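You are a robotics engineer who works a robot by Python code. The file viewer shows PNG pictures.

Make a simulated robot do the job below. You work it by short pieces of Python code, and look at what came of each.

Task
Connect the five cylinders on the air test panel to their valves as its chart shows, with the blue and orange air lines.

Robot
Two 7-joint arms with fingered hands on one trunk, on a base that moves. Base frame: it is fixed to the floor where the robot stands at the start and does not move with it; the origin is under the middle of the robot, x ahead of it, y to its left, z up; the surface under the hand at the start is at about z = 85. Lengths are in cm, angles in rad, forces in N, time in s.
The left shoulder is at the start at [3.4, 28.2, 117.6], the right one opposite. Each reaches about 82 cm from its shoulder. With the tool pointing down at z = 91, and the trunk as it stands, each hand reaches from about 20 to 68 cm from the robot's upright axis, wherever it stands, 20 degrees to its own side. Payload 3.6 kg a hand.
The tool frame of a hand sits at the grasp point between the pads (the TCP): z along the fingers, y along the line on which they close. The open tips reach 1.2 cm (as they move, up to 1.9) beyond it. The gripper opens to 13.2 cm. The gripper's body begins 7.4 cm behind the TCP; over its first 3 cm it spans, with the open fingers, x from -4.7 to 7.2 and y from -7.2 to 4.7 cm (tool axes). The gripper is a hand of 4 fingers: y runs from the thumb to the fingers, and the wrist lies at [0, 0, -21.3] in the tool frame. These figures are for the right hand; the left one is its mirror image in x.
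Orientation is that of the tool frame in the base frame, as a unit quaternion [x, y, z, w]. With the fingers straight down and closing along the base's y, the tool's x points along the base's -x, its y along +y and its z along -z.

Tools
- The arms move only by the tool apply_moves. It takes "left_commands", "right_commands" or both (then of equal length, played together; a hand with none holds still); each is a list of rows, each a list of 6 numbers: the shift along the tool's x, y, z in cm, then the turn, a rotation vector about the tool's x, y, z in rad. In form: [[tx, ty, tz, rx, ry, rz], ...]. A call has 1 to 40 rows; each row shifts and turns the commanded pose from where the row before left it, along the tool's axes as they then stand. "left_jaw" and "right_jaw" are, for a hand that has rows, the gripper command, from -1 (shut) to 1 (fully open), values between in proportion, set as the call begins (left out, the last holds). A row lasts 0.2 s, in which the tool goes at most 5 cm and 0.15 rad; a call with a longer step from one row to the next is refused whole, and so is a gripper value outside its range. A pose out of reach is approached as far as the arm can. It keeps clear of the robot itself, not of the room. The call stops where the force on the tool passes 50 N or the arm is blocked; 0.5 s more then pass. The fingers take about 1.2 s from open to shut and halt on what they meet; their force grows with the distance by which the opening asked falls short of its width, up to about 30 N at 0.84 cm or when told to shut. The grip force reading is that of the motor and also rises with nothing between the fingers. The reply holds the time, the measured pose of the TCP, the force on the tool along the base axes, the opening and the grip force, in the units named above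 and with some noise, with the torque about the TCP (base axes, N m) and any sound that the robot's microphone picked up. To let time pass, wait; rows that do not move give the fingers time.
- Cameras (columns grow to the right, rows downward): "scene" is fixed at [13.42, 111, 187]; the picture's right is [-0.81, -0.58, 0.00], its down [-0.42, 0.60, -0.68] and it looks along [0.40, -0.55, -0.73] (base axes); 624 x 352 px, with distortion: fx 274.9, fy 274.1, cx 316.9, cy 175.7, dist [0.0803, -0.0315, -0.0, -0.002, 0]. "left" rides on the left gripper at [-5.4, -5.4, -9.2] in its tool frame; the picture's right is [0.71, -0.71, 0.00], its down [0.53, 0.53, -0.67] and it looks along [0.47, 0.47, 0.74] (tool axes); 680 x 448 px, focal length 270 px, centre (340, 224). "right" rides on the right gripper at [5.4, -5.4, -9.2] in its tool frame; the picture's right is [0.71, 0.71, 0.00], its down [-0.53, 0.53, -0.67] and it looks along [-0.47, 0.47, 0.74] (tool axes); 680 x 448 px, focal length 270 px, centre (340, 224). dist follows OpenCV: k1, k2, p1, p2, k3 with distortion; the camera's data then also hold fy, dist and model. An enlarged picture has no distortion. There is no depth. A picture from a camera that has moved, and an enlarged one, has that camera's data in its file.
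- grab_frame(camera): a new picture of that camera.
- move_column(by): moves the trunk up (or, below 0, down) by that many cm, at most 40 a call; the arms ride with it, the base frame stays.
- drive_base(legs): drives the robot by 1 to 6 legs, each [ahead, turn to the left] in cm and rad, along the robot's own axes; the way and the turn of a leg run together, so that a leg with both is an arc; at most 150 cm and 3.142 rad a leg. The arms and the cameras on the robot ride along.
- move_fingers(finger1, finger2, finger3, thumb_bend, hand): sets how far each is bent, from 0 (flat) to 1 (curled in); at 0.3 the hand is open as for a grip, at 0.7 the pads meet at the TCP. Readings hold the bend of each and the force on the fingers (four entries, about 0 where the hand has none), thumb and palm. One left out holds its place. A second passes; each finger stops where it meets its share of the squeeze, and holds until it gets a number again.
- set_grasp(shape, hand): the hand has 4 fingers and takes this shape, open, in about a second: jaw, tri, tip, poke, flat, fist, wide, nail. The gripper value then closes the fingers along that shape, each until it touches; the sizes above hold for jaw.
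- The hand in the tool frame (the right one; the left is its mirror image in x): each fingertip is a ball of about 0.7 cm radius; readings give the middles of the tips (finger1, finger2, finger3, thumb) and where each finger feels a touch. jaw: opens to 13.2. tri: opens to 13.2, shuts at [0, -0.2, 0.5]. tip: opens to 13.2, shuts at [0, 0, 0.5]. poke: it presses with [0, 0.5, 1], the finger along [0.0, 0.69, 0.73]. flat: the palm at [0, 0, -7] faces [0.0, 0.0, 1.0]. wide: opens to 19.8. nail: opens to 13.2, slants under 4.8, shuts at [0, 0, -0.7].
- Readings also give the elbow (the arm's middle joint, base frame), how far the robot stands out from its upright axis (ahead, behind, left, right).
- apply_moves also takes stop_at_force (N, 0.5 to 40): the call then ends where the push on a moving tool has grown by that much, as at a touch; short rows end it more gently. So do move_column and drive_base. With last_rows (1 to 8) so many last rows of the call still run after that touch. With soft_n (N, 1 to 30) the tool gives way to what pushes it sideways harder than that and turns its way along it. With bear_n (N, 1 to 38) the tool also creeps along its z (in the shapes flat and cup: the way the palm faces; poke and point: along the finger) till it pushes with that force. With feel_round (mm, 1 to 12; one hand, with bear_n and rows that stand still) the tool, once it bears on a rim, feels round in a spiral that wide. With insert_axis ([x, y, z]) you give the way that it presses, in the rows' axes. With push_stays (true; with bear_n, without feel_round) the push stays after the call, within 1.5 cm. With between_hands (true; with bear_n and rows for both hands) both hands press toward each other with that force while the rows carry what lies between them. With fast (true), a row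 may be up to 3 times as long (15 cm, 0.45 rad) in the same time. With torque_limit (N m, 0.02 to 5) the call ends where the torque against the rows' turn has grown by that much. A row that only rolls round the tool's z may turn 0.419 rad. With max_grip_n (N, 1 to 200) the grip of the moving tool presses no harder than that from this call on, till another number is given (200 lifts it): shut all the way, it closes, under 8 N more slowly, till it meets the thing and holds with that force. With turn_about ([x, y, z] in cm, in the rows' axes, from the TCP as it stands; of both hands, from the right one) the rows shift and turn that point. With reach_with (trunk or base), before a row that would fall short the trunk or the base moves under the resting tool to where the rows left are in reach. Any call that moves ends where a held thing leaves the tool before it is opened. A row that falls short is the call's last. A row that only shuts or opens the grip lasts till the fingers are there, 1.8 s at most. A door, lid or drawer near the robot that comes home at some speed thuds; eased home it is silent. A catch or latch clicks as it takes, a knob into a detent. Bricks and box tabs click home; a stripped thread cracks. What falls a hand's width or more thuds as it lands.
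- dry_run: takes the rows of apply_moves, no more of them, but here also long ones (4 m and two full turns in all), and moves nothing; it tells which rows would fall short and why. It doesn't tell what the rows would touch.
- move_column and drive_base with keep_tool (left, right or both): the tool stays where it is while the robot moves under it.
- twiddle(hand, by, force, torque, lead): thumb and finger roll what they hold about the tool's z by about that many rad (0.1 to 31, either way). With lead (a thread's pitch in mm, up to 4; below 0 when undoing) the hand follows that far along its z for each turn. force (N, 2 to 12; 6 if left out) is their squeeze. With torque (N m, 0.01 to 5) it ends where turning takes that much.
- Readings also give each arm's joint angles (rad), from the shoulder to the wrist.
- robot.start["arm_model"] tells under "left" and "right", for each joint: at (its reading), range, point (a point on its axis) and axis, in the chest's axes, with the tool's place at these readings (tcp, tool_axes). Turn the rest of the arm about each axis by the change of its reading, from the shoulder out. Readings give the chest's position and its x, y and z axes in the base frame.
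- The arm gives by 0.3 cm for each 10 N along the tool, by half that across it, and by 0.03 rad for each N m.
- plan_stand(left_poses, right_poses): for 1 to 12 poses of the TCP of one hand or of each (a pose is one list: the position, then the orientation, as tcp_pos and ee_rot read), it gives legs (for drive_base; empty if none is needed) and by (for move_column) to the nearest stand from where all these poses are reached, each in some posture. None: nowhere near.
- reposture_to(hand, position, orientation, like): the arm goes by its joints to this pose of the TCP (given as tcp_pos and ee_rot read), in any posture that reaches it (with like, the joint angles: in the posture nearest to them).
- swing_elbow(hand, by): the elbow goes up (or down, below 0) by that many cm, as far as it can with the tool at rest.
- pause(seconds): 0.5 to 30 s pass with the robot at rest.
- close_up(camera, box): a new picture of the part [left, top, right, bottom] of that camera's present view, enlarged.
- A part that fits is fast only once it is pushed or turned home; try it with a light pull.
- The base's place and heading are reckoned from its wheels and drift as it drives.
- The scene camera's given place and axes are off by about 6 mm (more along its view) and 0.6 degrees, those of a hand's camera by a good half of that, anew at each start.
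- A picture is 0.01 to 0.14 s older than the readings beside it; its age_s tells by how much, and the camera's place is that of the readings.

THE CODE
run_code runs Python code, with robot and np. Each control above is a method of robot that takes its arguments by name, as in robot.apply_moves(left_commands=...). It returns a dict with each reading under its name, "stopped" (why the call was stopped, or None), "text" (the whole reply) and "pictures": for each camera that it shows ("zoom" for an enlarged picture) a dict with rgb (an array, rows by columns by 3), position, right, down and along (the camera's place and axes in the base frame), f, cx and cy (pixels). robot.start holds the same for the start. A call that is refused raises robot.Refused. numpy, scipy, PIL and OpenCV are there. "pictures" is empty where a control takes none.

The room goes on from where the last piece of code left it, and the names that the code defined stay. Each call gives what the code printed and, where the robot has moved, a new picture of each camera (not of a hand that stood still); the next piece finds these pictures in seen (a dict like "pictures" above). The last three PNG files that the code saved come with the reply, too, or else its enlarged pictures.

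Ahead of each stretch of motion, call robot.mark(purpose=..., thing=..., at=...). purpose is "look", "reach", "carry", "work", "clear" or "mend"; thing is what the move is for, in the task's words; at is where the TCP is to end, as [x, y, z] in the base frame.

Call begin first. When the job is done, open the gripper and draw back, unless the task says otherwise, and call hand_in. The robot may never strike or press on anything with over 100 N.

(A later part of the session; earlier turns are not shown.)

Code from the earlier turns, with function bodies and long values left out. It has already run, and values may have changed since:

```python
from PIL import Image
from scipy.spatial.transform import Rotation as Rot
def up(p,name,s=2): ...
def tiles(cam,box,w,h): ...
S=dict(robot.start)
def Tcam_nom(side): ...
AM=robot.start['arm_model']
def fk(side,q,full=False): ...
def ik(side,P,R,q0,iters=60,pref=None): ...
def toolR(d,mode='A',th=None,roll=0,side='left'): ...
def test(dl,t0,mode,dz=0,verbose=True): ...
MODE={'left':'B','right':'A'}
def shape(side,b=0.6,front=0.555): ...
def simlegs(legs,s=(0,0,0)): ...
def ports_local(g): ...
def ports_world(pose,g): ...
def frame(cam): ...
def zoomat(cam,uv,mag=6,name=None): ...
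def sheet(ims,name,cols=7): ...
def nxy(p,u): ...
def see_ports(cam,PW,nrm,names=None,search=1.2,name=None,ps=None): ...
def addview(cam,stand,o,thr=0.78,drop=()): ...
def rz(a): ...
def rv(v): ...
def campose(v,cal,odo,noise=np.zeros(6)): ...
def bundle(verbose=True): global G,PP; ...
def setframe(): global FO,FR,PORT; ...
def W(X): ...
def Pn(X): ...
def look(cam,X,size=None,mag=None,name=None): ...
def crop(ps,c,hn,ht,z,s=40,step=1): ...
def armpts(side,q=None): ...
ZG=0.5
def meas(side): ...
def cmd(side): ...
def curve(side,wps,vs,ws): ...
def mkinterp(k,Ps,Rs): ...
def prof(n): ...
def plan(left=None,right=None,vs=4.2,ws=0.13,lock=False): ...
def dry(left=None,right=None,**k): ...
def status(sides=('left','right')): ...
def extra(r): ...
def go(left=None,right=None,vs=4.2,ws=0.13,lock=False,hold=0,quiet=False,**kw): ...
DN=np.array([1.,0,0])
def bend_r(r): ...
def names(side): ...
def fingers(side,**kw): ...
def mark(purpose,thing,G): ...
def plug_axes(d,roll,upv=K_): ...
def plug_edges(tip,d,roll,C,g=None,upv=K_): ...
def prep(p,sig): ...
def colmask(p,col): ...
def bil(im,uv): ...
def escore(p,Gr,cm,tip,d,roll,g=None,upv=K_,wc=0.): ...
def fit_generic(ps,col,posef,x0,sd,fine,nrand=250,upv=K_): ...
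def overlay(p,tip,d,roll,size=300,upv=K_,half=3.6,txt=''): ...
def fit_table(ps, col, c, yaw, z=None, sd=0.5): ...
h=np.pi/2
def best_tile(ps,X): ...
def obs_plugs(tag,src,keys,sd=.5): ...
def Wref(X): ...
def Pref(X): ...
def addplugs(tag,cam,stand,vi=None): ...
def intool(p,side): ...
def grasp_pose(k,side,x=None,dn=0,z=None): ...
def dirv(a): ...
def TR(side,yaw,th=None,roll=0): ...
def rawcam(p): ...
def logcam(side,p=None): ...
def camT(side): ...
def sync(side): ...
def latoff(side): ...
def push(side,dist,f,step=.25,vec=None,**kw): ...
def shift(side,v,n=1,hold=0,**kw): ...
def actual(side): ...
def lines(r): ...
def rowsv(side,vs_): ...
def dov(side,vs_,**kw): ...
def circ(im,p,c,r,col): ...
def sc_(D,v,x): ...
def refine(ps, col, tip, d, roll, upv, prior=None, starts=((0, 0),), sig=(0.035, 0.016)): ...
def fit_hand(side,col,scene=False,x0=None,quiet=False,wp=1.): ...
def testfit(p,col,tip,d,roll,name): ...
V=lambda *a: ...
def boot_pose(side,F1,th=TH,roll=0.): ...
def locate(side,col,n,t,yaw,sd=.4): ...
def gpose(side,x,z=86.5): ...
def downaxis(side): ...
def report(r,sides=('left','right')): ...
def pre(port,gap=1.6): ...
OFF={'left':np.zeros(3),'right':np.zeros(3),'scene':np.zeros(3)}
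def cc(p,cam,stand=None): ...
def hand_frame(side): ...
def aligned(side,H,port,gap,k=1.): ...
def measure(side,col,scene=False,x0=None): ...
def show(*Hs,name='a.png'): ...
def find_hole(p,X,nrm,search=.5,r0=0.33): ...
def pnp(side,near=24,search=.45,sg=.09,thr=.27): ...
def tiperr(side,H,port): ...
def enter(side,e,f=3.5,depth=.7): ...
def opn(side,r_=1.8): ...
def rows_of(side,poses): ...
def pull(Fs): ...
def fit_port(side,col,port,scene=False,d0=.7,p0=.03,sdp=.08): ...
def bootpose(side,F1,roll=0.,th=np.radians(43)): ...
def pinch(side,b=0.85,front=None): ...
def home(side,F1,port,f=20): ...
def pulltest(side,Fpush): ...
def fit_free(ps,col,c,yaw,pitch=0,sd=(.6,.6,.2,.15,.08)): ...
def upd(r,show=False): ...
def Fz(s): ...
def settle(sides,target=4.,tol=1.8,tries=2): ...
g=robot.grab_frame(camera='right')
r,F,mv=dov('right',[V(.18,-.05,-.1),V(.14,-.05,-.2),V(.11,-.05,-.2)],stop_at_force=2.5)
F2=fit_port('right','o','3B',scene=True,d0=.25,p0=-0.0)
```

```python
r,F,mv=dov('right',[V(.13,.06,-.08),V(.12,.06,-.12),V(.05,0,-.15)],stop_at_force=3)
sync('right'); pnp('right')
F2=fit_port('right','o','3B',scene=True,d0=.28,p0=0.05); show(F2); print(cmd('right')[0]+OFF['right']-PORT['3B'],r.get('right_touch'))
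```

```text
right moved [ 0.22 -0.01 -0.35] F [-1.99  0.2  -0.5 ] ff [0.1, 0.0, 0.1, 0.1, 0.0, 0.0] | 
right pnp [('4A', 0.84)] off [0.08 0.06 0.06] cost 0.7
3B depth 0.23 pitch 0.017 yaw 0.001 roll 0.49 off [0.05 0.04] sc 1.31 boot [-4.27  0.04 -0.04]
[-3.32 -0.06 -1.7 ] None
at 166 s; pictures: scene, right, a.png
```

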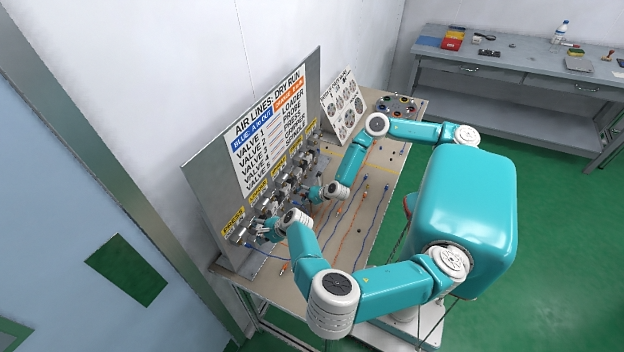

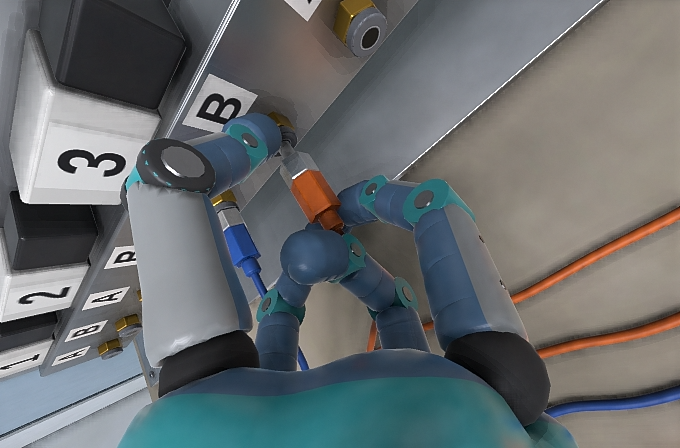

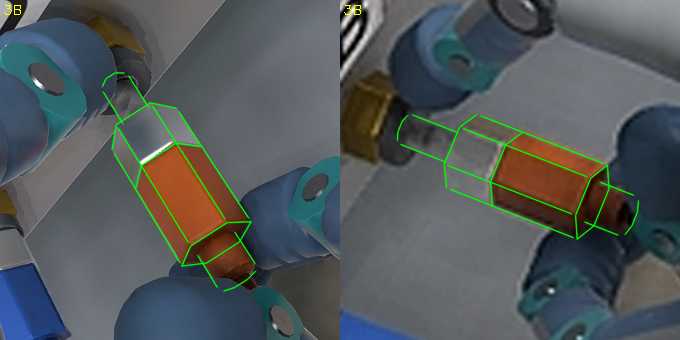

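```python
r=opn('right',1.6)
sync('right'); pnp('right')
F1=fit_port('right','o','3B',scene=True,d0=.25,p0=0.14); show(F1); print(cmd('right')[0]+OFF['right']-PORT['3B'],r['right_fingertips'])
```

```text
right pnp [('4A', 0.85)] off [0.07 0.1  0.05] cost 0.8
3B depth 0.27 pitch 0.156 yaw 0.008 roll 0.47 off [ 0.02 -0.01] sc 1.41 boot [-4.18 -0.02 -0.72]
[-3.16 -0.07 -1.8 ] [[1.62, 0.01, 0.54], [-0.03, -1.69, -3.84], [-1.62, -0.01, 0.47], [-0.01, -4.45, 0.46]]
at 166 s; pictures: scene, a.png
```

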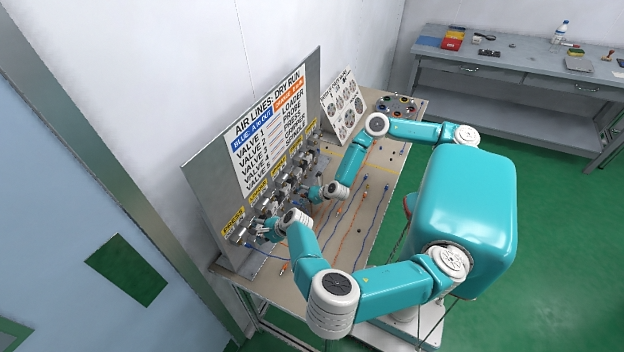

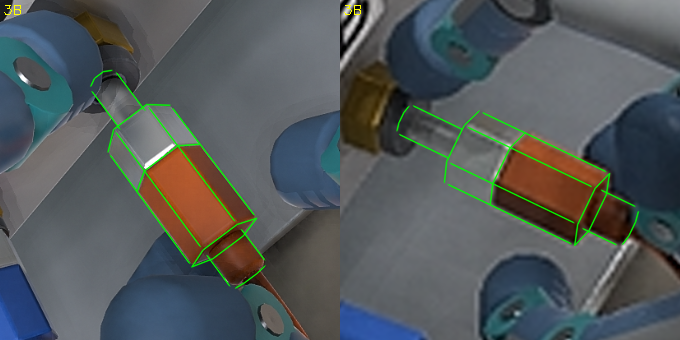

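```python
def bootrel(side,F):
    g=actual(side)[0]+OFF[side]; R=cmd(side)[1]; d=F['d']; tip=F['tip']
    # where the plug axis crosses the plane of the two pinch fingers
    f=-R[:,1] if MODE[side]=='A' else (R[:,0] if side=='right' else -R[:,0])
    s=((tip-g)@f)/(d@f); X=tip-d*s; lat=np.cross(R[:,2],f)
    print('axis crosses pinch plane at s=%.2f tool z=%.2f lat %.2f'%(s,.5+(X-g)@R[:,2],(X-g)@lat),'G-boot',g-(tip-4.5*d)); return s,.5+(X-g)@R[:,2]
G=F1['tip']-4.5*F1['d']+V(.03,0,-.05)-OFF['right']
mark('mend','orange air line plug (pinch its boot again)',G)
r=go(right=[(G,None)],vs=1.0,quiet=True)
sync('right'); pnp('right')
F1=fit_port('right','o','3B',scene=True,d0=.27,p0=0.15); show(F1); bootrel('right',F1)
```

```text
>> right joints allow a turn about the tool's z of: [5.236, -1.222]
right pnp [('4A', 0.79)] off [0.06 0.07 0.05] cost 0.6
3B depth 0.19 pitch 0.145 yaw 0.015 roll -0.52 off [0.08 0.02] sc 1.42 boot [-4.26  0.01 -0.63]
axis crosses pinch plane at s=4.36 tool z=0.60 lat -0.03 G-boot [ 0.06 -0.02  0.09]
at 167 s; pictures: scene, right, a.png
```

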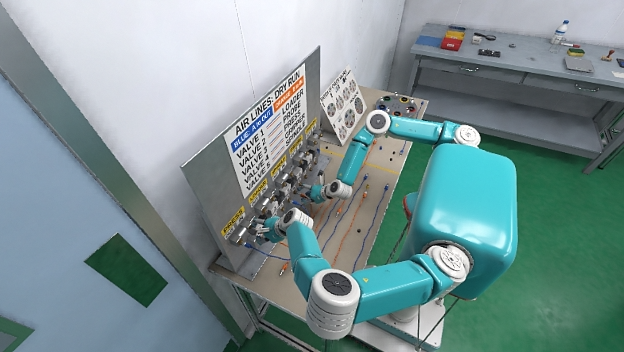

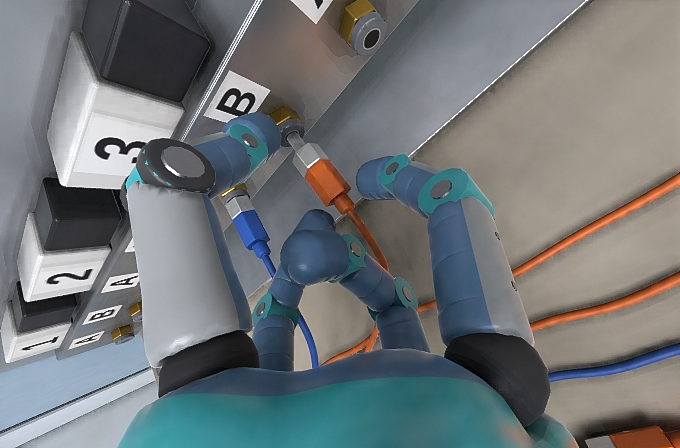

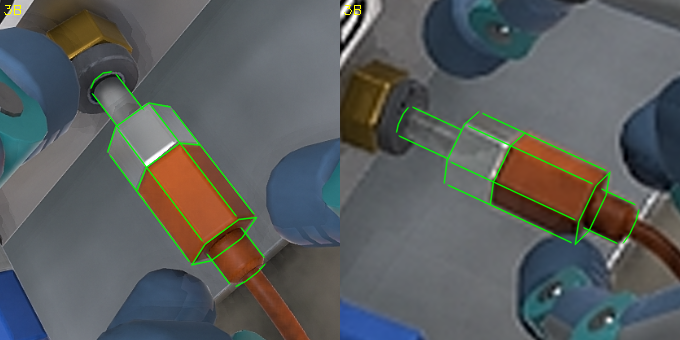

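```python
P=pinch('right',.72)
sync('right'); pnp('right')
F2=fit_port('right','o','3B',scene=True,d0=.25,p0=0.1); show(F2); bootrel('right',F2); print(cmd('right')[0]+OFF['right']-PORT['3B'],P['r']['right_bend'])
```

```text
right pinch tips [[0.64, 0.03, 0.47], [-0.84, 0.03, 0.6]] ff [7.2, 0.1, 8.0, 0.1, 0.0, 0.0] touch [[0.33, 0.11, 0.6], [-0.65, -0.07, 0.75]] F [-2.03  0.61 -0.4 ] 
right pnp [('4A', 0.8)] off [0.06 0.07 0.04] cost 0.5
3B depth 0.20 pitch 0.179 yaw 0.009 roll -0.51 off [0.09 0.01] sc 1.27 boot [-4.23  0.05 -0.79]
axis crosses pinch plane at s=4.32 tool z=0.78 lat -0.06 G-boot [-0.04 -0.05  0.21]
[-4.27 -0.   -0.58] [0.7, 1.0, 0.68, 0.46]
at 168 s; pictures: scene, a.png
```

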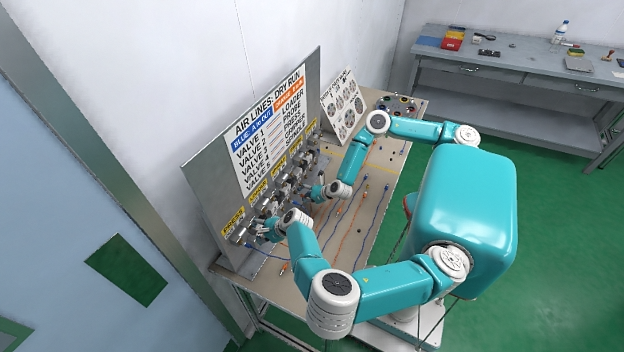

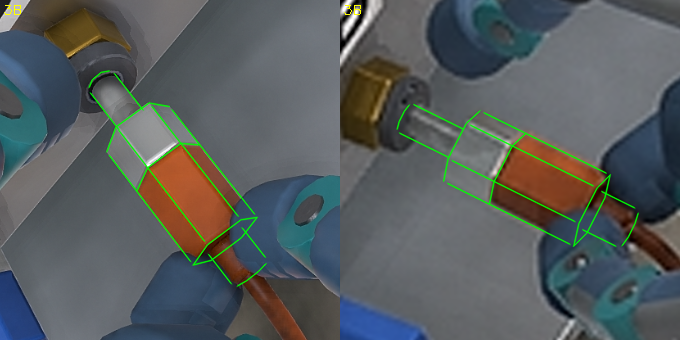

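```python
mark('work','orange air line plug into valve 3 port B (push home)',cmd('right')[0]+V(1.6,0,.68))
r,Fo,mv=dov('right',[V(.08,-.02,.34)]*2+[V(.24,0,0)]*6,stop_at_force=20); print(r.get('right_touch'),r['right_fingertips'],lines(r))
sync('right'); pnp('right')
F3=fit_port('right','o','3B',scene=True,d0=1.1,p0=0.0); show(F3); bootrel('right',F3)
```

```text
right moved [0.97 0.18 0.67] F [-10.13   0.54   0.5 ] ff [10.3, 0.0, 12.9, 0.0, 0.0, 0.1] | heard: snap
[[0.52, -0.15, 0.62], None, [-0.57, -0.07, 0.86], None] [[0.77, -0.01, 0.4], [-0.03, -1.69, -3.84], [-0.85, -0.05, 0.49], [-0.01, -4.45, 0.46]] heard: snap
right pnp [('4A', 0.78)] off [0.13 0.08 0.06] cost 1.3
3B depth 1.13 pitch 0.024 yaw -0.020 roll -0.44 off [0.06 0.04] sc 1.20 boot [-3.37  0.15 -0.07]
axis crosses pinch plane at s=4.16 tool z=0.75 lat 0.04 G-boot [0.15 0.04 0.18]
at 170 s; pictures: scene, right, a.png
```

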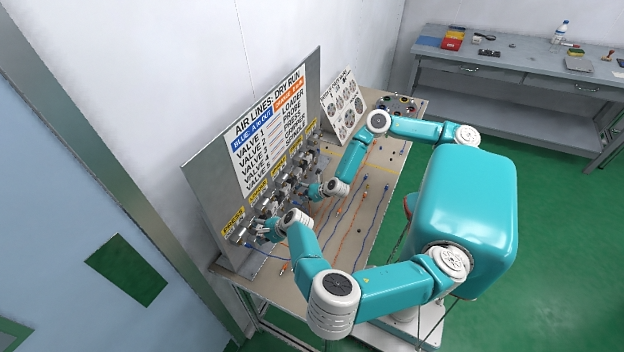

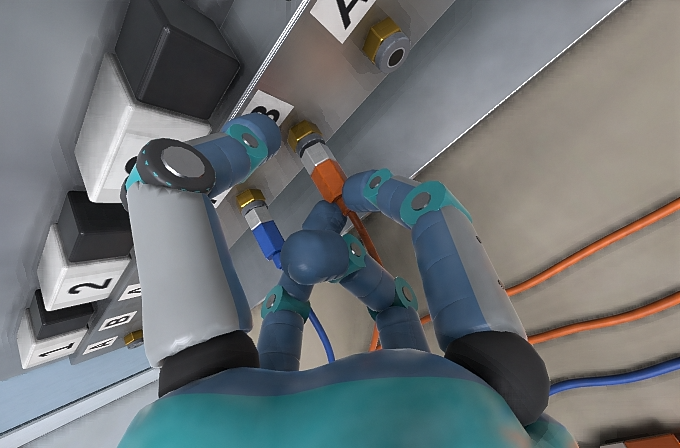

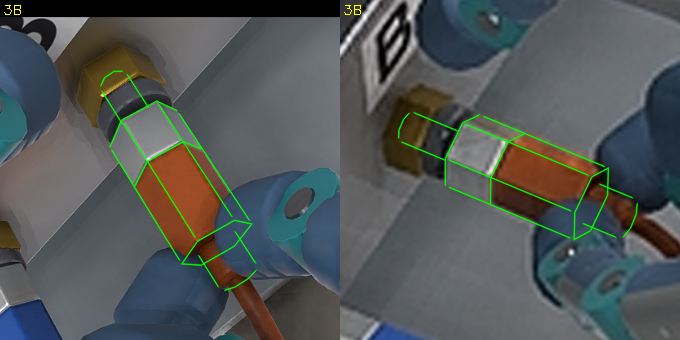

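```python
Fa=fit_port(None,'b','3A',scene=True,d0=1.2,p0=0.0); Fb=fit_port(None,'o','3B',scene=True,d0=1.15,p0=0.0); show(Fa,Fb)
p=look('right',V(74,43,92),9); Image.fromarray(p['rgb']).save('b.png')
```

```text
3A depth 1.18 pitch -0.043 yaw -0.016 roll 0.12 off [-0.03 -0.03] sc 0.83 boot [-3.32  0.04  0.16]
3B depth 1.10 pitch 0.002 yaw -0.053 roll 0.62 off [-0.04 -0.01] sc 0.76 boot [-3.39  0.2  -0.02]
at 170 s; pictures: a.png, b.png
```

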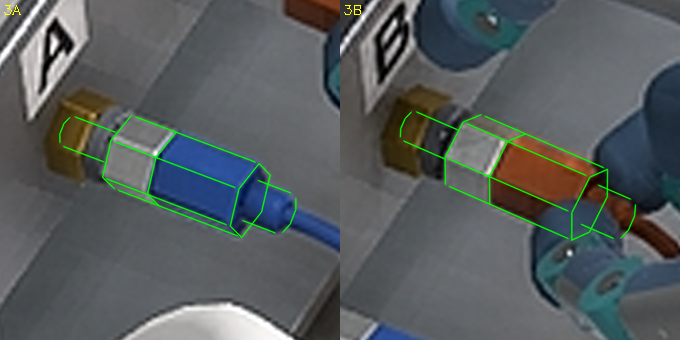

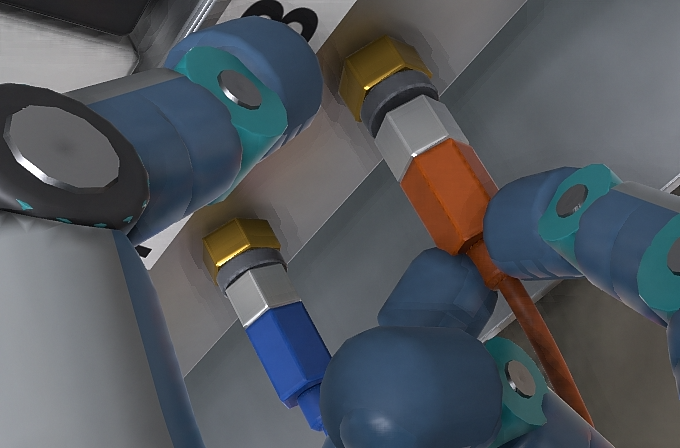

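```python
r,Fo,mv=dov('right',[V(.1,-.04,0)]*2,stop_at_force=10)
mark('work','orange air line plug in valve 3 port B (light pull)',cmd('right')[0]+V(-1.0,0,0))
Fp=pulltest('right',Fo[0])
sync('right'); pnp('right')
F3=fit_port('right','o','3B',scene=True,d0=1.2,p0=0.0); show(F3); bootrel('right',F3)
```

```text
right moved [ 0.29 -0.03  0.09] F [-12.85   0.66   0.4 ] ff [10.7, 0.0, 14.2, 0.1, 0.1, 0.0] | 
right moved [-0.35 -0.27 -0.03] F [0.75 1.5  1.49] ff [6.7, 0.0, 7.8, 0.0, 0.1, 0.0] | 
right pnp [('4A', 0.82)] off [0.06 0.07 0.04] cost 0.5
3B depth 1.21 pitch 0.034 yaw 0.021 roll 0.60 off [0.08 0.05] sc 1.22 boot [-3.28 -0.02 -0.1 ]
axis crosses pinch plane at s=4.31 tool z=0.84 lat -0.12 G-boot [-0.07 -0.1   0.23]
at 172 s; pictures: scene, right, a.png
```

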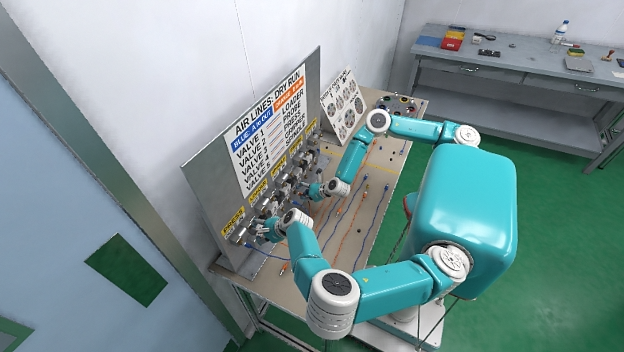

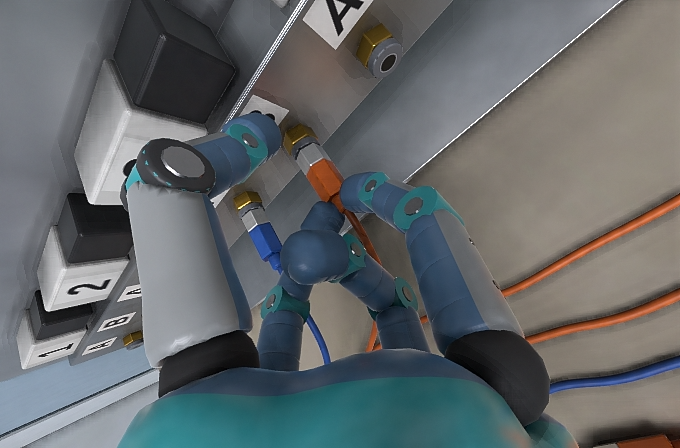

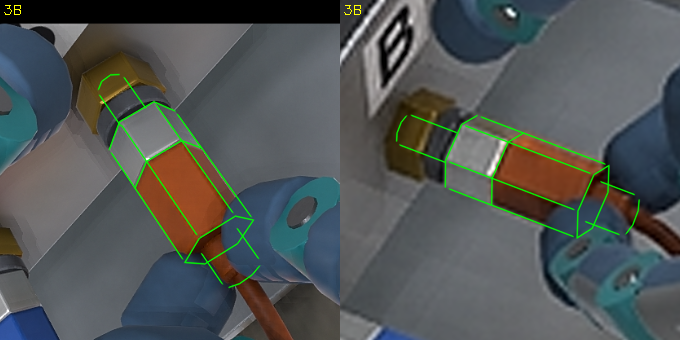

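```python
r,Fo,mv=dov('right',[V(-.13,0,0)]*2+[V(0,0,0)]*2)
F3=fit_port('right','o','3B',scene=True,d0=1.2,p0=0.0); show(F3)
```

```text
right moved [-0.04  0.05 -0.05] F [ 3.87 -0.45  0.49] ff [5.7, 0.0, 6.7, 0.0, 0.0, 0.1] | 
3B depth 1.17 pitch 0.023 yaw 0.011 roll -0.44 off [0.08 0.01] sc 1.23 boot [-3.33  0.03 -0.09]
at 173 s; pictures: scene, a.png
```

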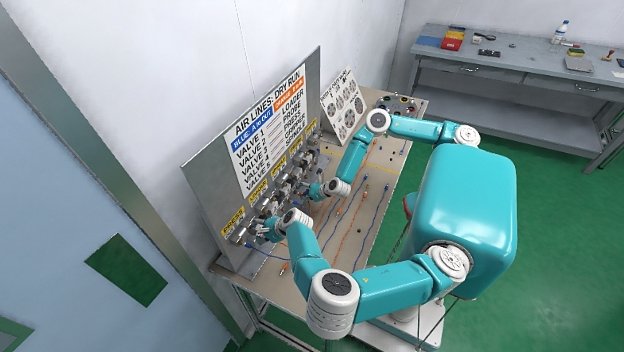

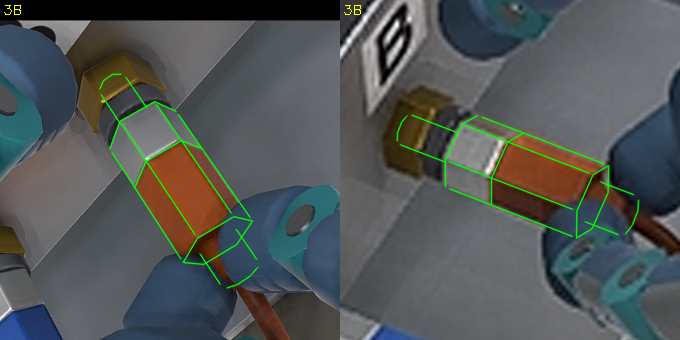

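```python
def chestpose(a=0.,dz=0.,dn=0.,dt=0.):
    CPn=Pn(S['chest position']); CAn=FR.T@np.array(S['chest axes']).T; B=Pn(np.r_[S['robot x, y, heading'][:2],0])
    return rz(a)@(CPn-B)+B+V(dn,dt,dz),rz(a)@CAn
def simpath(side,keys,q0,ch,g0=None,verbose=True):
    CPn,CAn=ch; q=np.array(q0,float); lo,hi=np.array(AM[side]['range']).T; out=[]
    P,R=fk(side,q); P=CAn@P+CPn; R=CAn@R
    for nm,G_,R1 in keys:
        P1=np.array(G_,float)-ZG*R1[:,2]; w=Rot.from_matrix(R1@R.T).as_rotvec(); n=int(max(np.linalg.norm(P1-P)/6,np.linalg.norm(w)/.2))+1; worst=0
        for i in range(1,n+1):
            q,ep,er=ik(side,CAn.T@(P+(P1-P)*i/n-CPn),CAn.T@rv(w*i/n)@R,q,iters=25 if i<n else 50); worst=max(worst,ep+20*er)
        P,R=P1,R1; mg=np.minimum(q-lo,hi-q); el=CAn@fk(side,q,True)[2][3]+CPn
        out.append((nm,ep+20*er,worst,mg.min(),int(mg.argmin())+1,q.copy(),el))
        if verbose: print('  %-5s err %.1f worst %.1f mg %.2f j%d'%out[-1][:5],np.round(q,2).tolist(),'elb',np.round(el))
    return out
def RR(side,mode,yaw,th=50,roll=0): return toolR(dirv(yaw),mode,th=np.radians(th),roll=roll,side=side)
def pk(side,mode,nm,n,t,yaw,z=85.9): return (nm,V(n,t,z)-1.18*dirv(yaw),RR(side,mode,yaw))
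def pt(side,mode,nm,roll=0): return (nm,PORT[nm]-DN*3,RR(side,mode,0,48,roll))
def keysR(): 
    s,m='right','A'
    return [pk(s,m,'R5',57.7,7.2,-h),pk(s,m,'pull',58,-18,-h,100),pt(s,m,'5A'),pk(s,m,'R3',63.7,16.7,-h),pk(s,m,'pull',62,-12,-h,108),pt(s,m,'5B'),pk(s,m,'R4',60.7,13.5,-h),pk(s,m,'pull',60,-14,-h,104),pt(s,m,'GrI'),pk(s,m,'R7',50.9,11.6,-h),pt(s,m,'GrO'),pk(s,m,'R6',55.1,-16.6,-h),pt(s,m,'PrI')]
def keysL(m):
    s='left'
    return [('back',V(58,62,108),RR(s,m,0.5,40)),pk(s,m,'L5',58,34,h),pt(s,m,'SpO'),pk(s,m,'L3',63.7,34,h),pt(s,m,'SpI'),pk(s,m,'L4',60.6,34,h),pt(s,m,'4B'),pk(s,m,'L7',54.2,66.3,h),pt(s,m,'4A'),pk(s,m,'L6',55,38.2,h),pt(s,m,'2B')]
for a in (0,-.2,-.35,-.5):
    ch=chestpose(a); print('turn',a)
    o=simpath('right',keysR(),S['right_joint angles'],ch,verbose=False); print(' R',[(x[0],round(x[1],1),round(x[3],2),x[4]) for x in o])
    for m in 'AB':
        o=simpath('left',keysL(m),S['left_joint angles'],ch,verbose=False); print(' L'+m,[(x[0],round(x[1],1),round(x[3],2),x[4]) for x in o])
```

```text
turn 0
 R [('R5', np.float64(0.0), np.float64(0.22), 6), ('pull', np.float64(0.0), np.float64(0.18), 6), ('5A', np.float64(0.0), np.float64(0.67), 4), ('R3', np.float64(0.0), np.float64(0.13), 6), ('pull', np.float64(0.0), np.float64(0.08), 6), ('5B', np.float64(0.0), np.float64(0.61), 4), ('R4', np.float64(0.0), np.float64(0.18), 6), ('pull', np.float64(0.0), np.float64(0.12), 6), ('GrI', np.float64(0.0), np.float64(0.49), 4), ('R7', np.float64(0.0), np.float64(0.26), 6), ('GrO', np.float64(0.0), np.float64(0.51), 4), ('R6', np.float64(0.0), np.float64(0.28), 6), ('PrI', np.float64(0.0), np.float64(0.62), 4)]
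 LA [('back', np.float64(0.0), np.float64(0.23), 4), ('L5', np.float64(18.8), np.float64(0.02), 2), ('SpO', np.float64(0.0), np.float64(0.58), 5), ('L3', np.float64(18.9), np.float64(0.02), 2), ('SpI', np.float64(0.0), np.float64(0.65), 5), ('L4', np.float64(13.5), np.float64(0.11), 6), ('4B', np.float64(25.5), np.float64(0.02), 7), ('L7', np.float64(4.5), np.float64(0.02), 7), ('4A', np.float64(25.2), np.float64(0.02), 3), ('L6', np.float64(33.9), np.float64(0.02), 4), ('2B', np.float64(19.1), np.float64(0.02), 3)]
 LB [('back', np.float64(0.0), np.float64(0.23), 4), ('L5', np.float64(18.0), np.float64(0.03), 6), ('SpO', np.float64(0.0), np.float64(0.62), 5), ('L3', np.float64(18.8), np.float64(0.02), 2), ('SpI', np.float64(134.7), np.float64(0.02), 4), ('L4', np.float64(105.5), np.float64(0.02), 4), ('4B', np.float64(131.5), np.float64(0.02), 2), ('L7', np.float64(114.8), np.float64(0.02), 4), ('4A', np.float64(132.6), np.float64(0.02), 2), ('L6', np.float64(117.4), np.float64(0.02), 4), ('2B', np.float64(145.0), np.float64(0.02), 4)]
turn -0.2
 R [('R5', np.float64(0.0), np.float64(0.2), 6), ('pull', np.float64(0.0), np.float64(0.24), 6), ('5A', np.float64(0.0), np.float64(0.89), 6), ('R3', np.float64(0.0), np.float64(0.12), 6), ('pull', np.float64(0.0), np.float64(0.16), 6), ('5B', np.float64(0.0), np.float64(0.85), 4), ('R4', np.float64(0.0), np.float64(0.14), 6), ('pull', np.float64(0.0), np.float64(0.19), 6), ('GrI', np.float64(0.0), np.float64(0.73), 4), ('R7', np.float64(0.0), np.float64(0.23), 6), ('GrO', np.float64(0.0), np.float64(0.76), 4), ('R6', np.float64(0.0), np.float64(0.3), 6), ('PrI', np.float64(0.0), np.float64(0.81), 6)]
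 LA [('back', np.float64(0.0), np.float64(0.03), 4), ('L5', np.float64(6.6), np.float64(0.02), 6), ('SpO', np.float64(0.0), np.float64(0.48), 4), ('L3', np.float64(7.5), np.float64(0.05), 6), ('SpI', np.float64(0.0), np.float64(0.58), 6), ('L4', np.float64(6.8), np.float64(0.03), 6), ('4B', np.float64(0.0), np.float64(0.52), 5), ('L7', np.float64(5.4), np.float64(0.02), 7), ('4A', np.float64(0.0), np.float64(0.42), 5), ('L6', np.float64(0.0), np.float64(0.11), 7), ('2B', np.float64(0.0), np.float64(0.17), 5)]
 LB [('back', np.float64(0.0), np.float64(0.03), 4), ('L5', np.float64(6.6), np.float64(0.02), 6), ('SpO', np.float64(0.0), np.float64(0.48), 4), ('L3', np.float64(7.5), np.float64(0.05), 6), ('SpI', np.float64(0.0), np.float64(0.63), 4), ('L4', np.float64(6.8), np.float64(0.03), 6), ('4B', np.float64(0.0), np.float64(0.62), 5), ('L7', np.float64(0.0), np.float64(0.38), 6), ('4A', np.float64(0.0), np.float64(0.52), 5), ('L6', np.float64(0.0), np.float64(0.09), 6), ('2B', np.float64(0.0), np.float64(0.22), 5)]
turn -0.35
 R [('R5', np.float64(0.0), np.float64(0.18), 6), ('pull', np.float64(0.0), np.float64(0.28), 6), ('5A', np.float64(0.0), np.float64(0.72), 2), ('R3', np.float64(3.8), np.float64(0.14), 2), ('pull', np.float64(0.0), np.float64(0.2), 6), ('5B', np.float64(0.0), np.float64(0.85), 2), ('R4', np.float64(0.0), np.float64(0.14), 6), ('pull', np.float64(0.0), np.float64(0.23), 6), ('GrI', np.float64(0.0), np.float64(0.93), 4), ('R7', np.float64(0.0), np.float64(0.21), 6), ('GrO', np.float64(0.0), np.float64(0.96), 4), ('R6', np.float64(0.0), np.float64(0.33), 6), ('PrI', np.float64(0.0), np.float64(0.76), 2)]
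 LA [('back', np.float64(6.3), np.float64(0.02), 4), ('L5', np.float64(0.0), np.float64(0.02), 6), ('SpO', np.float64(0.0), np.float64(0.31), 4), ('L3', np.float64(3.2), np.float64(0.02), 4), ('SpI', np.float64(26.6), np.float64(0.02), 3), ('L4', np.float64(44.6), np.float64(0.02), 3), ('4B', np.float64(31.9), np.float64(0.02), 2), ('L7', np.float64(37.5), np.float64(0.02), 2), ('4A', np.float64(25.3), np.float64(0.02), 3), ('L6', np.float64(35.6), np.float64(0.02), 2), ('2B', np.float64(23.5), np.float64(0.02), 3)]
 LB [('back', np.float64(6.4), np.float64(0.02), 4), ('L5', np.float64(0.0), np.float64(0.02), 6), ('SpO', np.float64(0.0), np.float64(0.31), 4), ('L3', np.float64(3.2), np.float64(0.02), 4), ('SpI', np.float64(0.0), np.float64(0.45), 4), ('L4', np.float64(1.3), np.float64(0.03), 6), ('4B', np.float64(0.0), np.float64(0.58), 5), ('L7', np.float64(0.0), np.float64(0.34), 6), ('4A', np.float64(0.0), np.float64(0.48), 5), ('L6', np.float64(0.0), np.float64(0.19), 6), ('2B', np.float64(0.0), np.float64(0.17), 5)]
turn -0.5
 R [('R5', np.float64(0.0), np.float64(0.19), 6), ('pull', np.float64(0.0), np.float64(0.32), 6), ('5A', np.float64(0.0), np.float64(0.51), 2), ('R3', np.float64(17.1), np.float64(0.02), 2), ('pull', np.float64(71.3), np.float64(0.02), 4), ('5B', np.float64(102.2), np.float64(0.02), 4), ('R4', np.float64(96.5), np.float64(0.02), 4), ('pull', np.float64(69.9), np.float64(0.02), 4), ('GrI', np.float64(95.5), np.float64(0.02), 4), ('R7', np.float64(90.2), np.float64(0.02), 4), ('GrO', np.float64(99.1), np.float64(0.02), 4), ('R6', np.float64(76.8), np.float64(0.02), 4), ('PrI', np.float64(106.0), np.float64(0.02), 4)]
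 LA [('back', np.float64(11.8), np.float64(0.02), 4), ('L5', np.float64(0.7), np.float64(0.02), 7), ('SpO', np.float64(0.0), np.float64(0.15), 4), ('L3', np.float64(0.0), np.float64(0.07), 6), ('SpI', np.float64(0.0), np.float64(0.28), 4), ('L4', np.float64(0.0), np.float64(0.04), 7), ('4B', np.float64(0.0), np.float64(0.44), 5), ('L7', np.float64(11.4), np.float64(0.02), 6), ('4A', np.float64(0.0), np.float64(0.34), 5), ('L6', np.float64(0.6), np.float64(0.02), 7), ('2B', np.float64(0.0), np.float64(0.1), 5)]
 LB [('back', np.float64(11.9), np.float64(0.02), 4), ('L5', np.float64(0.0), np.float64(0.15), 6), ('SpO', np.float64(0.0), np.float64(0.15), 4), ('L3', np.float64(0.0), np.float64(0.06), 6), ('SpI', np.float64(0.0), np.float64(0.28), 4), ('L4', np.float64(0.0), np.float64(0.11), 6), ('4B', np.float64(0.0), np.float64(0.55), 5), ('L7', np.float64(0.0), np.float64(0.28), 6), ('4A', np.float64(0.0), np.float64(0.44), 5), ('L6', np.float64(0.0), np.float64(0.28), 6), ('2B', np.float64(0.0), np.float64(0.13), 5)]
at 173 s; pictures: none, as the robot has not moved
```

```python
def best(side,key,ch,seeds):
    CPn,CAn=ch; lo,hi=np.array(AM[side]['range']).T; nm,G_,R=key; b=None
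    for q0 in seeds:
        q,ep,er=ik(side,CAn.T@(G_-ZG*R[:,2]-CPn),CAn.T@R,q0,iters=70); mg=np.minimum(q-lo,hi-q); sc=ep+20*er-mg.min()
        if b is None or sc<b[0]: b=(sc,ep+20*er,mg.min(),int(mg.argmin())+1,q)
    return b
SL=[[1.86,1.27,-1.93,1.96,-2.1,.8,0],[1.6,.5,-1.6,1.0,-1.9,1.5,0],[1.3,.3,-.9,.9,-1.8,1.6,1.5]]
SR=[[1.78,.24,-1.92,1.49,.85,-1.15,-1.07],[1.6,.5,-1.6,1.3,1.2,-1.7,1.],[1.3,.5,-1.6,1.8,.3,-1.,-2.]]
def fmt(nm,b): return '%s:%s'%(nm,('X%.0f'%b[1]) if b[1]>.3 else '%.2f(j%d)'%(b[2],b[3]))
for a,dn,dt,dz in [(-.3,0,0,-8),(-.3,4,-1,0),(-.3,4,-1,-8),(-.2,4,-1,-8),(0,0,-15,0),(-.15,3,-10,0),(0,4,-15,-5)]:
    ch=chestpose(a,dz,dn,dt); print((a,dn,dt,dz))
    print('  L',[fmt(k[0],best('left',k,ch,SL)) for k in keysL('B')[1:]])
    print('  R',[fmt(k[0],best('right',k,ch,SR)) for k in keysR() if k[0][0]=='R' or k[0] in('5A','pull')])
ch=chestpose()
print('right hand on L plugs',[fmt(k[0],best('right',k,ch,SR)) for k in [pk('right','A','%d,%d'%(n,t),n,t,h) for n,t in[(58,34),(63.7,34),(55,38.2),(54,66),(58,62),(63.7,71),(48,77),(39.6,68),(39.4,-13)]]])
```

```text
(-0.3, 0, 0, -8)
  L ['L5:X1', 'SpO:0.40(j4)', 'L3:X2', 'SpI:0.54(j4)', 'L4:X3', '4B:0.70(j6)', 'L7:0.30(j6)', '4A:0.64(j5)', 'L6:0.15(j6)', '2B:0.32(j4)']
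  R ['R5:0.18(j6)', 'pull:0.21(j6)', '5A:0.86(j2)', 'R3:0.07(j6)', 'pull:0.13(j6)', 'R4:0.11(j6)', 'pull:0.16(j6)', 'R7:0.22(j6)', 'R6:0.28(j6)']
(-0.3, 4, -1, 0)
  L ['L5:0.08(j6)', 'SpO:0.21(j4)', 'L3:X1', 'SpI:0.36(j4)', 'L4:0.03(j6)', '4B:0.60(j5)', 'L7:0.37(j6)', '4A:0.49(j5)', 'L6:0.24(j6)', '2B:0.15(j5)']
  R ['R5:0.21(j6)', 'pull:0.24(j6)', '5A:0.82(j2)', 'R3:0.10(j6)', 'pull:0.17(j6)', 'R4:0.14(j6)', 'pull:0.20(j6)', 'R7:0.24(j6)', 'R6:0.29(j6)']
(-0.3, 4, -1, -8)
  L ['L5:0.08(j6)', 'SpO:0.25(j4)', 'L3:X1', 'SpI:0.39(j4)', 'L4:0.03(j6)', '4B:0.64(j6)', 'L7:0.25(j4)', '4A:0.55(j4)', 'L6:0.22(j6)', '2B:0.16(j4)']
  R ['R5:0.21(j6)', 'pull:0.18(j6)', '5A:0.79(j4)', 'R3:0.08(j6)', 'pull:0.11(j6)', 'R4:0.14(j6)', 'pull:0.14(j6)', 'R7:0.25(j6)', 'R6:0.25(j6)']
(-0.2, 4, -1, -8)
  L ['L5:X0', 'SpO:0.35(j4)', 'L3:X2', 'SpI:0.49(j4)', 'L4:X2', '4B:0.70(j6)', 'L7:0.35(j6)', '4A:0.65(j6)', 'L6:0.17(j6)', '2B:0.27(j4)']
  R ['R5:0.22(j6)', 'pull:0.13(j6)', '5A:0.68(j4)', 'R3:0.10(j6)', 'pull:0.07(j6)', 'R4:0.16(j6)', 'pull:0.10(j6)', 'R7:0.26(j6)', 'R6:0.21(j6)']
(0, 0, -15, 0)
  L ['L5:0.19(j6)', 'SpO:0.52(j4)', 'L3:X1', 'SpI:0.54(j5)', 'L4:0.16(j6)', '4B:0.39(j5)', 'L7:0.35(j6)', '4A:0.30(j5)', 'L6:0.29(j6)', '2B:0.21(j5)']
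  R ['R5:0.14(j6)', 'pull:0.13(j6)', '5A:0.68(j6)', 'R3:X2', 'pull:0.07(j6)', 'R4:0.02(j6)', 'pull:0.11(j6)', 'R7:0.15(j6)', 'R6:0.22(j6)']
(-0.15, 3, -10, 0)
  L ['L5:0.20(j6)', 'SpO:0.27(j4)', 'L3:0.12(j6)', 'SpI:0.35(j4)', 'L4:0.17(j6)', '4B:0.44(j5)', 'L7:0.30(j6)', '4A:0.33(j5)', 'L6:0.32(j6)', '2B:0.12(j5)']
  R ['R5:0.17(j6)', 'pull:0.16(j6)', '5A:0.72(j6)', 'R3:0.04(j2)', 'pull:0.11(j6)', 'R4:0.07(j6)', 'pull:0.14(j6)', 'R7:0.20(j6)', 'R6:0.23(j6)']
(0, 4, -15, -5)
  L ['L5:0.24(j6)', 'SpO:0.37(j4)', 'L3:0.16(j6)', 'SpI:0.42(j4)', 'L4:0.20(j6)', '4B:0.47(j5)', 'L7:0.28(j6)', '4A:0.39(j5)', 'L6:0.34(j6)', '2B:0.29(j5)']
  R ['R5:0.17(j6)', 'pull:0.06(j6)', '5A:0.60(j6)', 'R3:X1', 'pull:0.02(j6)', 'R4:0.06(j6)', 'pull:0.05(j6)', 'R7:0.19(j6)', 'R6:0.19(j6)']
right hand on L plugs ['58,34:0.82(j4)', '63,34:1.09(j4)', '55,38:0.72(j4)', '54,66:0.39(j2)', '58,62:0.49(j2)', '63,71:X6', '48,77:X5', '39,68:0.27(j2)', '39,-13:0.62(j6)']
at 173 s; pictures: none, as the robot has not moved
```

```python
def pk2(side,mode,nm,n,t,yaw,th,z=85.9): return (nm,V(n,t,z)-1.18*dirv(yaw),RR(side,mode,yaw,th))
for a,dn,dt in [(-.3,0,0),(-.3,3,-.5),(-.35,3,-.5),(-.25,3,-.5)]:
  for th in (44,):
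    ch=chestpose(a,0,dn,dt); print((a,dn,dt,th))
    print('  L',[fmt(k[0],best('left',k,ch,SL)) for k in [pk2('left','B','%d,%d'%(n,t),n,t,h,th) for n,t in[(58,34),(58,37),(63.7,34),(63.7,37),(60.6,34),(60.6,37),(55,38.2),(54.2,66.3)]]])
    print('  R',[fmt(k[0],best('right',k,ch,SR)) for k in [pk2('right','A','%d,%d'%(n,t),n,t,-h,th) for n,t in[(57.7,7.2),(63.7,16.7),(60.7,13.5),(50.9,11.6),(55,-16.6)]]])
print('phase 2')
for a,dn,dt in [(-.15,3,-.5),(0,3,-.5),(.15,3,-.5),(.3,3,-.5),(.45,3,-.5)]:
    ch=chestpose(a,0,dn,dt); print((a,dn,dt))
    print('  L',[fmt(k[0],best('left',k,ch,SL)) for k in [pk2('left','B','%d,%d'%(n,t),n,t,h,48) for n,t in[(55,38.2),(47.8,77.3),(39.6,68.5)]]+[pt('left','B',p) for p in('2B','2A','1B','1A','LoI','LoO')]])
    print('  R',[fmt(k[0],best('right',k,ch,SR)) for k in [pk2('right','A','%d,%d'%(n,t),n,t,-h,48) for n,t in[(55,-16.6),(47.7,22.5),(39.6,13.75)]]+[pk2('right','A','L10',39.4,-13,h,48),pk2('right','A','L10b',39.6,66,h,48)]+[pt('right','A',p) for p in('PrI','PrO','LoI','LoO','1B','1A')]])
```

```text
(-0.3, 0, 0, 44)
  L ['58,34:0.12(j6)', '58,37:0.20(j6)', '63,34:X3', '63,37:0.13(j6)', '60,34:X1', '60,37:0.16(j6)', '55,38:0.27(j6)', '54,66:0.37(j6)']
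  R ['57,7:0.25(j6)', '63,16:0.10(j2)', '60,13:0.19(j6)', '50,11:0.27(j6)', '55,-16:0.38(j6)']
(-0.3, 3, -0.5, 44)
  L ['58,34:0.18(j6)', '58,37:0.26(j6)', '63,34:0.10(j6)', '63,37:0.18(j6)', '60,34:0.14(j6)', '60,37:0.22(j6)', '55,38:0.32(j6)', '54,66:0.37(j4)']
  R ['57,7:0.27(j6)', '63,16:0.17(j6)', '60,13:0.21(j6)', '50,11:0.30(j6)', '55,-16:0.36(j6)']
(-0.35, 3, -0.5, 44)
  L ['58,34:0.22(j6)', '58,37:0.29(j6)', '63,34:0.13(j6)', '63,37:0.21(j6)', '60,34:0.18(j6)', '60,37:0.25(j6)', '55,38:0.35(j6)', '54,66:0.32(j4)']
  R ['57,7:0.26(j6)', '63,16:0.18(j6)', '60,13:0.20(j6)', '50,11:0.29(j6)', '55,-16:0.37(j6)']
(-0.25, 3, -0.5, 44)
  L ['58,34:0.14(j6)', '58,37:0.23(j6)', '63,34:X2', '63,37:0.14(j6)', '60,34:0.10(j6)', '60,37:0.19(j6)', '55,38:0.29(j6)', '54,66:0.39(j6)']
  R ['57,7:0.27(j6)', '63,16:0.17(j6)', '60,13:0.22(j6)', '50,11:0.30(j6)', '55,-16:0.35(j6)']
phase 2
(-0.15, 3, -0.5)
  L ['55,38:0.16(j6)', '47,77:0.21(j4)', '39,68:0.14(j4)', '2B:0.21(j5)', '2A:0.14(j5)', '1B:0.12(j5)', '1A:0.13(j5)', 'LoI:0.29(j4)', 'LoO:0.24(j4)']
  R ['55,-16:0.29(j6)', '47,22:0.24(j6)', '39,13:0.38(j6)', 'L10:0.60(j6)', 'L10b:0.14(j2)', 'PrI:0.68(j4)', 'PrO:0.70(j6)', 'LoI:0.07(j2)', 'LoO:X24', '1B:X52', '1A:X30']
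(0, 3, -0.5)
  L ['55,38:X6', '47,77:0.33(j6)', '39,68:0.25(j4)', '2B:0.25(j5)', '2A:0.19(j5)', '1B:0.16(j5)', '1A:0.17(j5)', 'LoI:0.45(j4)', 'LoO:0.40(j4)']
  R ['55,-16:0.28(j6)', '47,22:0.27(j6)', '39,13:0.33(j4)', 'L10:0.60(j7)', 'L10b:0.28(j2)', 'PrI:0.51(j4)', 'PrO:0.61(j6)', 'LoI:0.31(j2)', 'LoO:X7', '1B:X122', '1A:X20']
(0.15, 3, -0.5)
  L ['55,38:X24', '47,77:0.39(j6)', '39,68:0.36(j4)', '2B:0.30(j5)', '2A:0.24(j5)', '1B:0.21(j5)', '1A:0.22(j5)', 'LoI:0.56(j5)', 'LoO:0.54(j5)']
  R ['55,-16:0.31(j6)', '47,22:0.31(j6)', '39,13:0.22(j4)', 'L10:0.22(j7)', 'L10b:0.42(j2)', 'PrI:0.34(j4)', 'PrO:0.47(j4)', 'LoI:0.52(j2)', 'LoO:0.26(j2)', '1B:0.11(j2)', '1A:X9']
(0.3, 3, -0.5)
  L ['55,38:X33', '47,77:0.44(j6)', '39,68:0.43(j3)', '2B:0.36(j5)', '2A:0.30(j5)', '1B:0.27(j5)', '1A:0.29(j5)', 'LoI:0.61(j5)', 'LoO:0.59(j5)']
  R ['55,-16:0.37(j4)', '47,22:0.35(j6)', '39,13:0.12(j4)', 'L10:0.02(j5)', 'L10b:0.55(j2)', 'PrI:0.18(j4)', 'PrO:0.30(j4)', 'LoI:0.48(j6)', 'LoO:0.49(j6)', '1B:0.39(j2)', '1A:0.03(j2)']
(0.45, 3, -0.5)
  L ['55,38:X41', '47,77:0.46(j6)', '39,68:0.46(j3)', '2B:0.42(j5)', '2A:0.38(j5)', '1B:0.36(j5)', '1A:0.38(j5)', 'LoI:0.68(j5)', 'LoO:0.66(j5)']
  R ['55,-16:0.30(j4)', '47,22:0.36(j4)', '39,13:0.03(j4)', 'L10:0.24(j5)', 'L10b:0.55(j4)', 'PrI:0.03(j4)', 'PrO:0.14(j4)', 'LoI:0.42(j6)', 'LoO:0.43(j6)', '1B:0.47(j6)', '1A:0.40(j2)']
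at 173 s; pictures: none, as the robot has not moved
```

```python
mark('clear','orange air line of valve 3',V(60,38,100))
r=opn('right',1.8)
sync('left'); sync('right')
gl,Rl=cmd('left'); gr,Rr=cmd('right')
RLb=toolR(dirv(.3),'B',th=np.radians(45),side='left')
wl=[(gl+V(-2.0,0,3.2),None),(V(63,68,111.5),None),(V(54,62,112),RLb)]
wr=[(gr+V(-1.8,0,2.8),None),(V(64,39.5,99),None),(V(60,38,100),TR('right',0.,np.radians(48)))]
out,tr=dry(wl,wr,vs=3.2)
```

```text
23 rows; every row is in reach
left fingertips at the last pose, as now bent (base frame): [[45.0, 70.5, 113.1], [41.8, 67.0, 114.9], [42.7, 69.3, 110.6], [45.5, 66.5, 111.8]]
right fingertips at the last pose, as now bent (base frame): [[53.6, 45.2, 99.9], [51.2, 46.7, 104.1], [53.1, 48.9, 99.9], [56.2, 47.5, 103.2]]
at 174 s; pictures: scene, right
```

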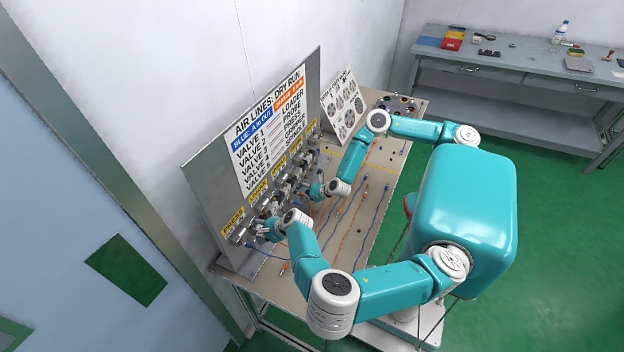

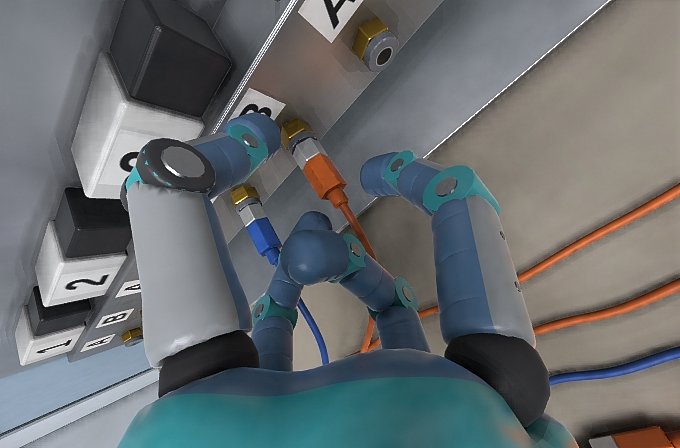

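```python
r=go(wl,wr,vs=3.2,stop_at_force=None) if False else go(wl,wr,vs=3.2)
ps=look('scene',V(60,58,90),mag=3.5); Image.fromarray(ps['rgb']).save('a.png'); print(S['stands out'],S['left_elbow'],S['right_elbow'])
```

```text
>> left joints allow a turn about the tool's z of: [3.665, -2.443] | right joints allow a turn about the tool's z of: [5.411, -2.094]
left G [ 53.89  61.92 111.92] err [-0.11 -0.08 -0.08] rot [0.002, 0.002, 0.001] F [ 0.14 -0.43  1.1 ] q [2.33, 1.131, -1.927, 2.506, -1.869, 1.351, 0.555] ff [0.0, 0.0, 0.1, 0.0, 0.0, 0.0] bend [0.63, 1.0, 0.63, 0.51]
right G [ 59.94  38.15 100.01] err [-0.06  0.15  0.01] rot [-0.003, -0.009, -0.008] F [-0.18 -1.19 -0.3 ] q [1.972, 0.421, -1.82, 2.03, 0.932, -1.368, -0.908] ff [0.0, 0.0, 0.0, 0.0, 0.0, 0.0] bend [0.63, 1.0, 0.63, 0.47]
[49.9, 26.1, 50.5, 34.0] [22.19, 87.48, 141.17] [44.93, 22.58, 130.92]
at 179 s; pictures: scene, right, left, a.png
```

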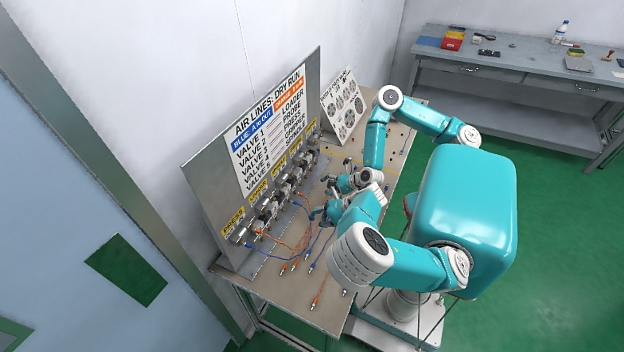

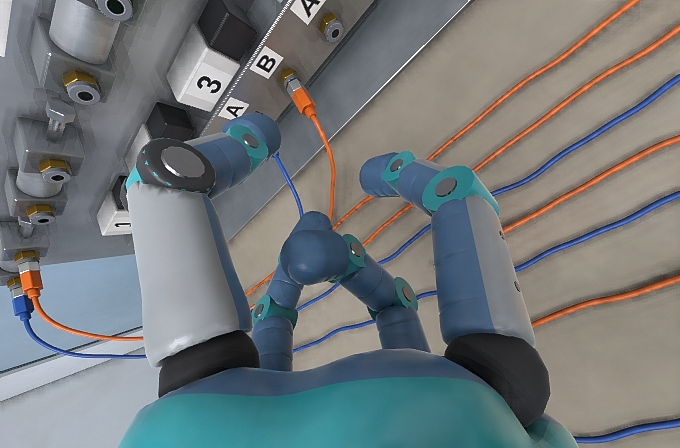

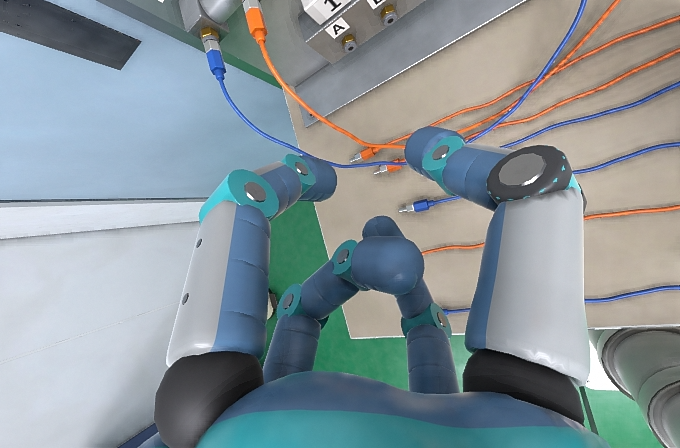

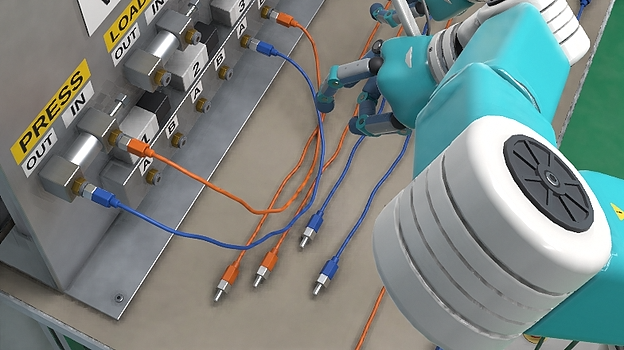

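```python
ps=look('scene',V(60,56,87),mag=5); pl=cc(frame('left'),'left'); pl2=look('left',V(60,56,86),mag=2); pr=look('right',V(61,45,86),mag=1.3)
ms=[crop([p],(61,56),13,22,85.2,s=20,step=4) for p in (ps,pl2,pr)]
sheet(ms[:2],'a.png',1); Image.fromarray(ms[2]).save('b.png'); Image.fromarray(pl2['rgb']).save('c.png'); print(pl['position'],pr['position'])
```

```text
[ 52.92  56.33 122.66] [ 56.19  32.81 110.69]
at 179 s; pictures: a.png, b.png, c.png
```

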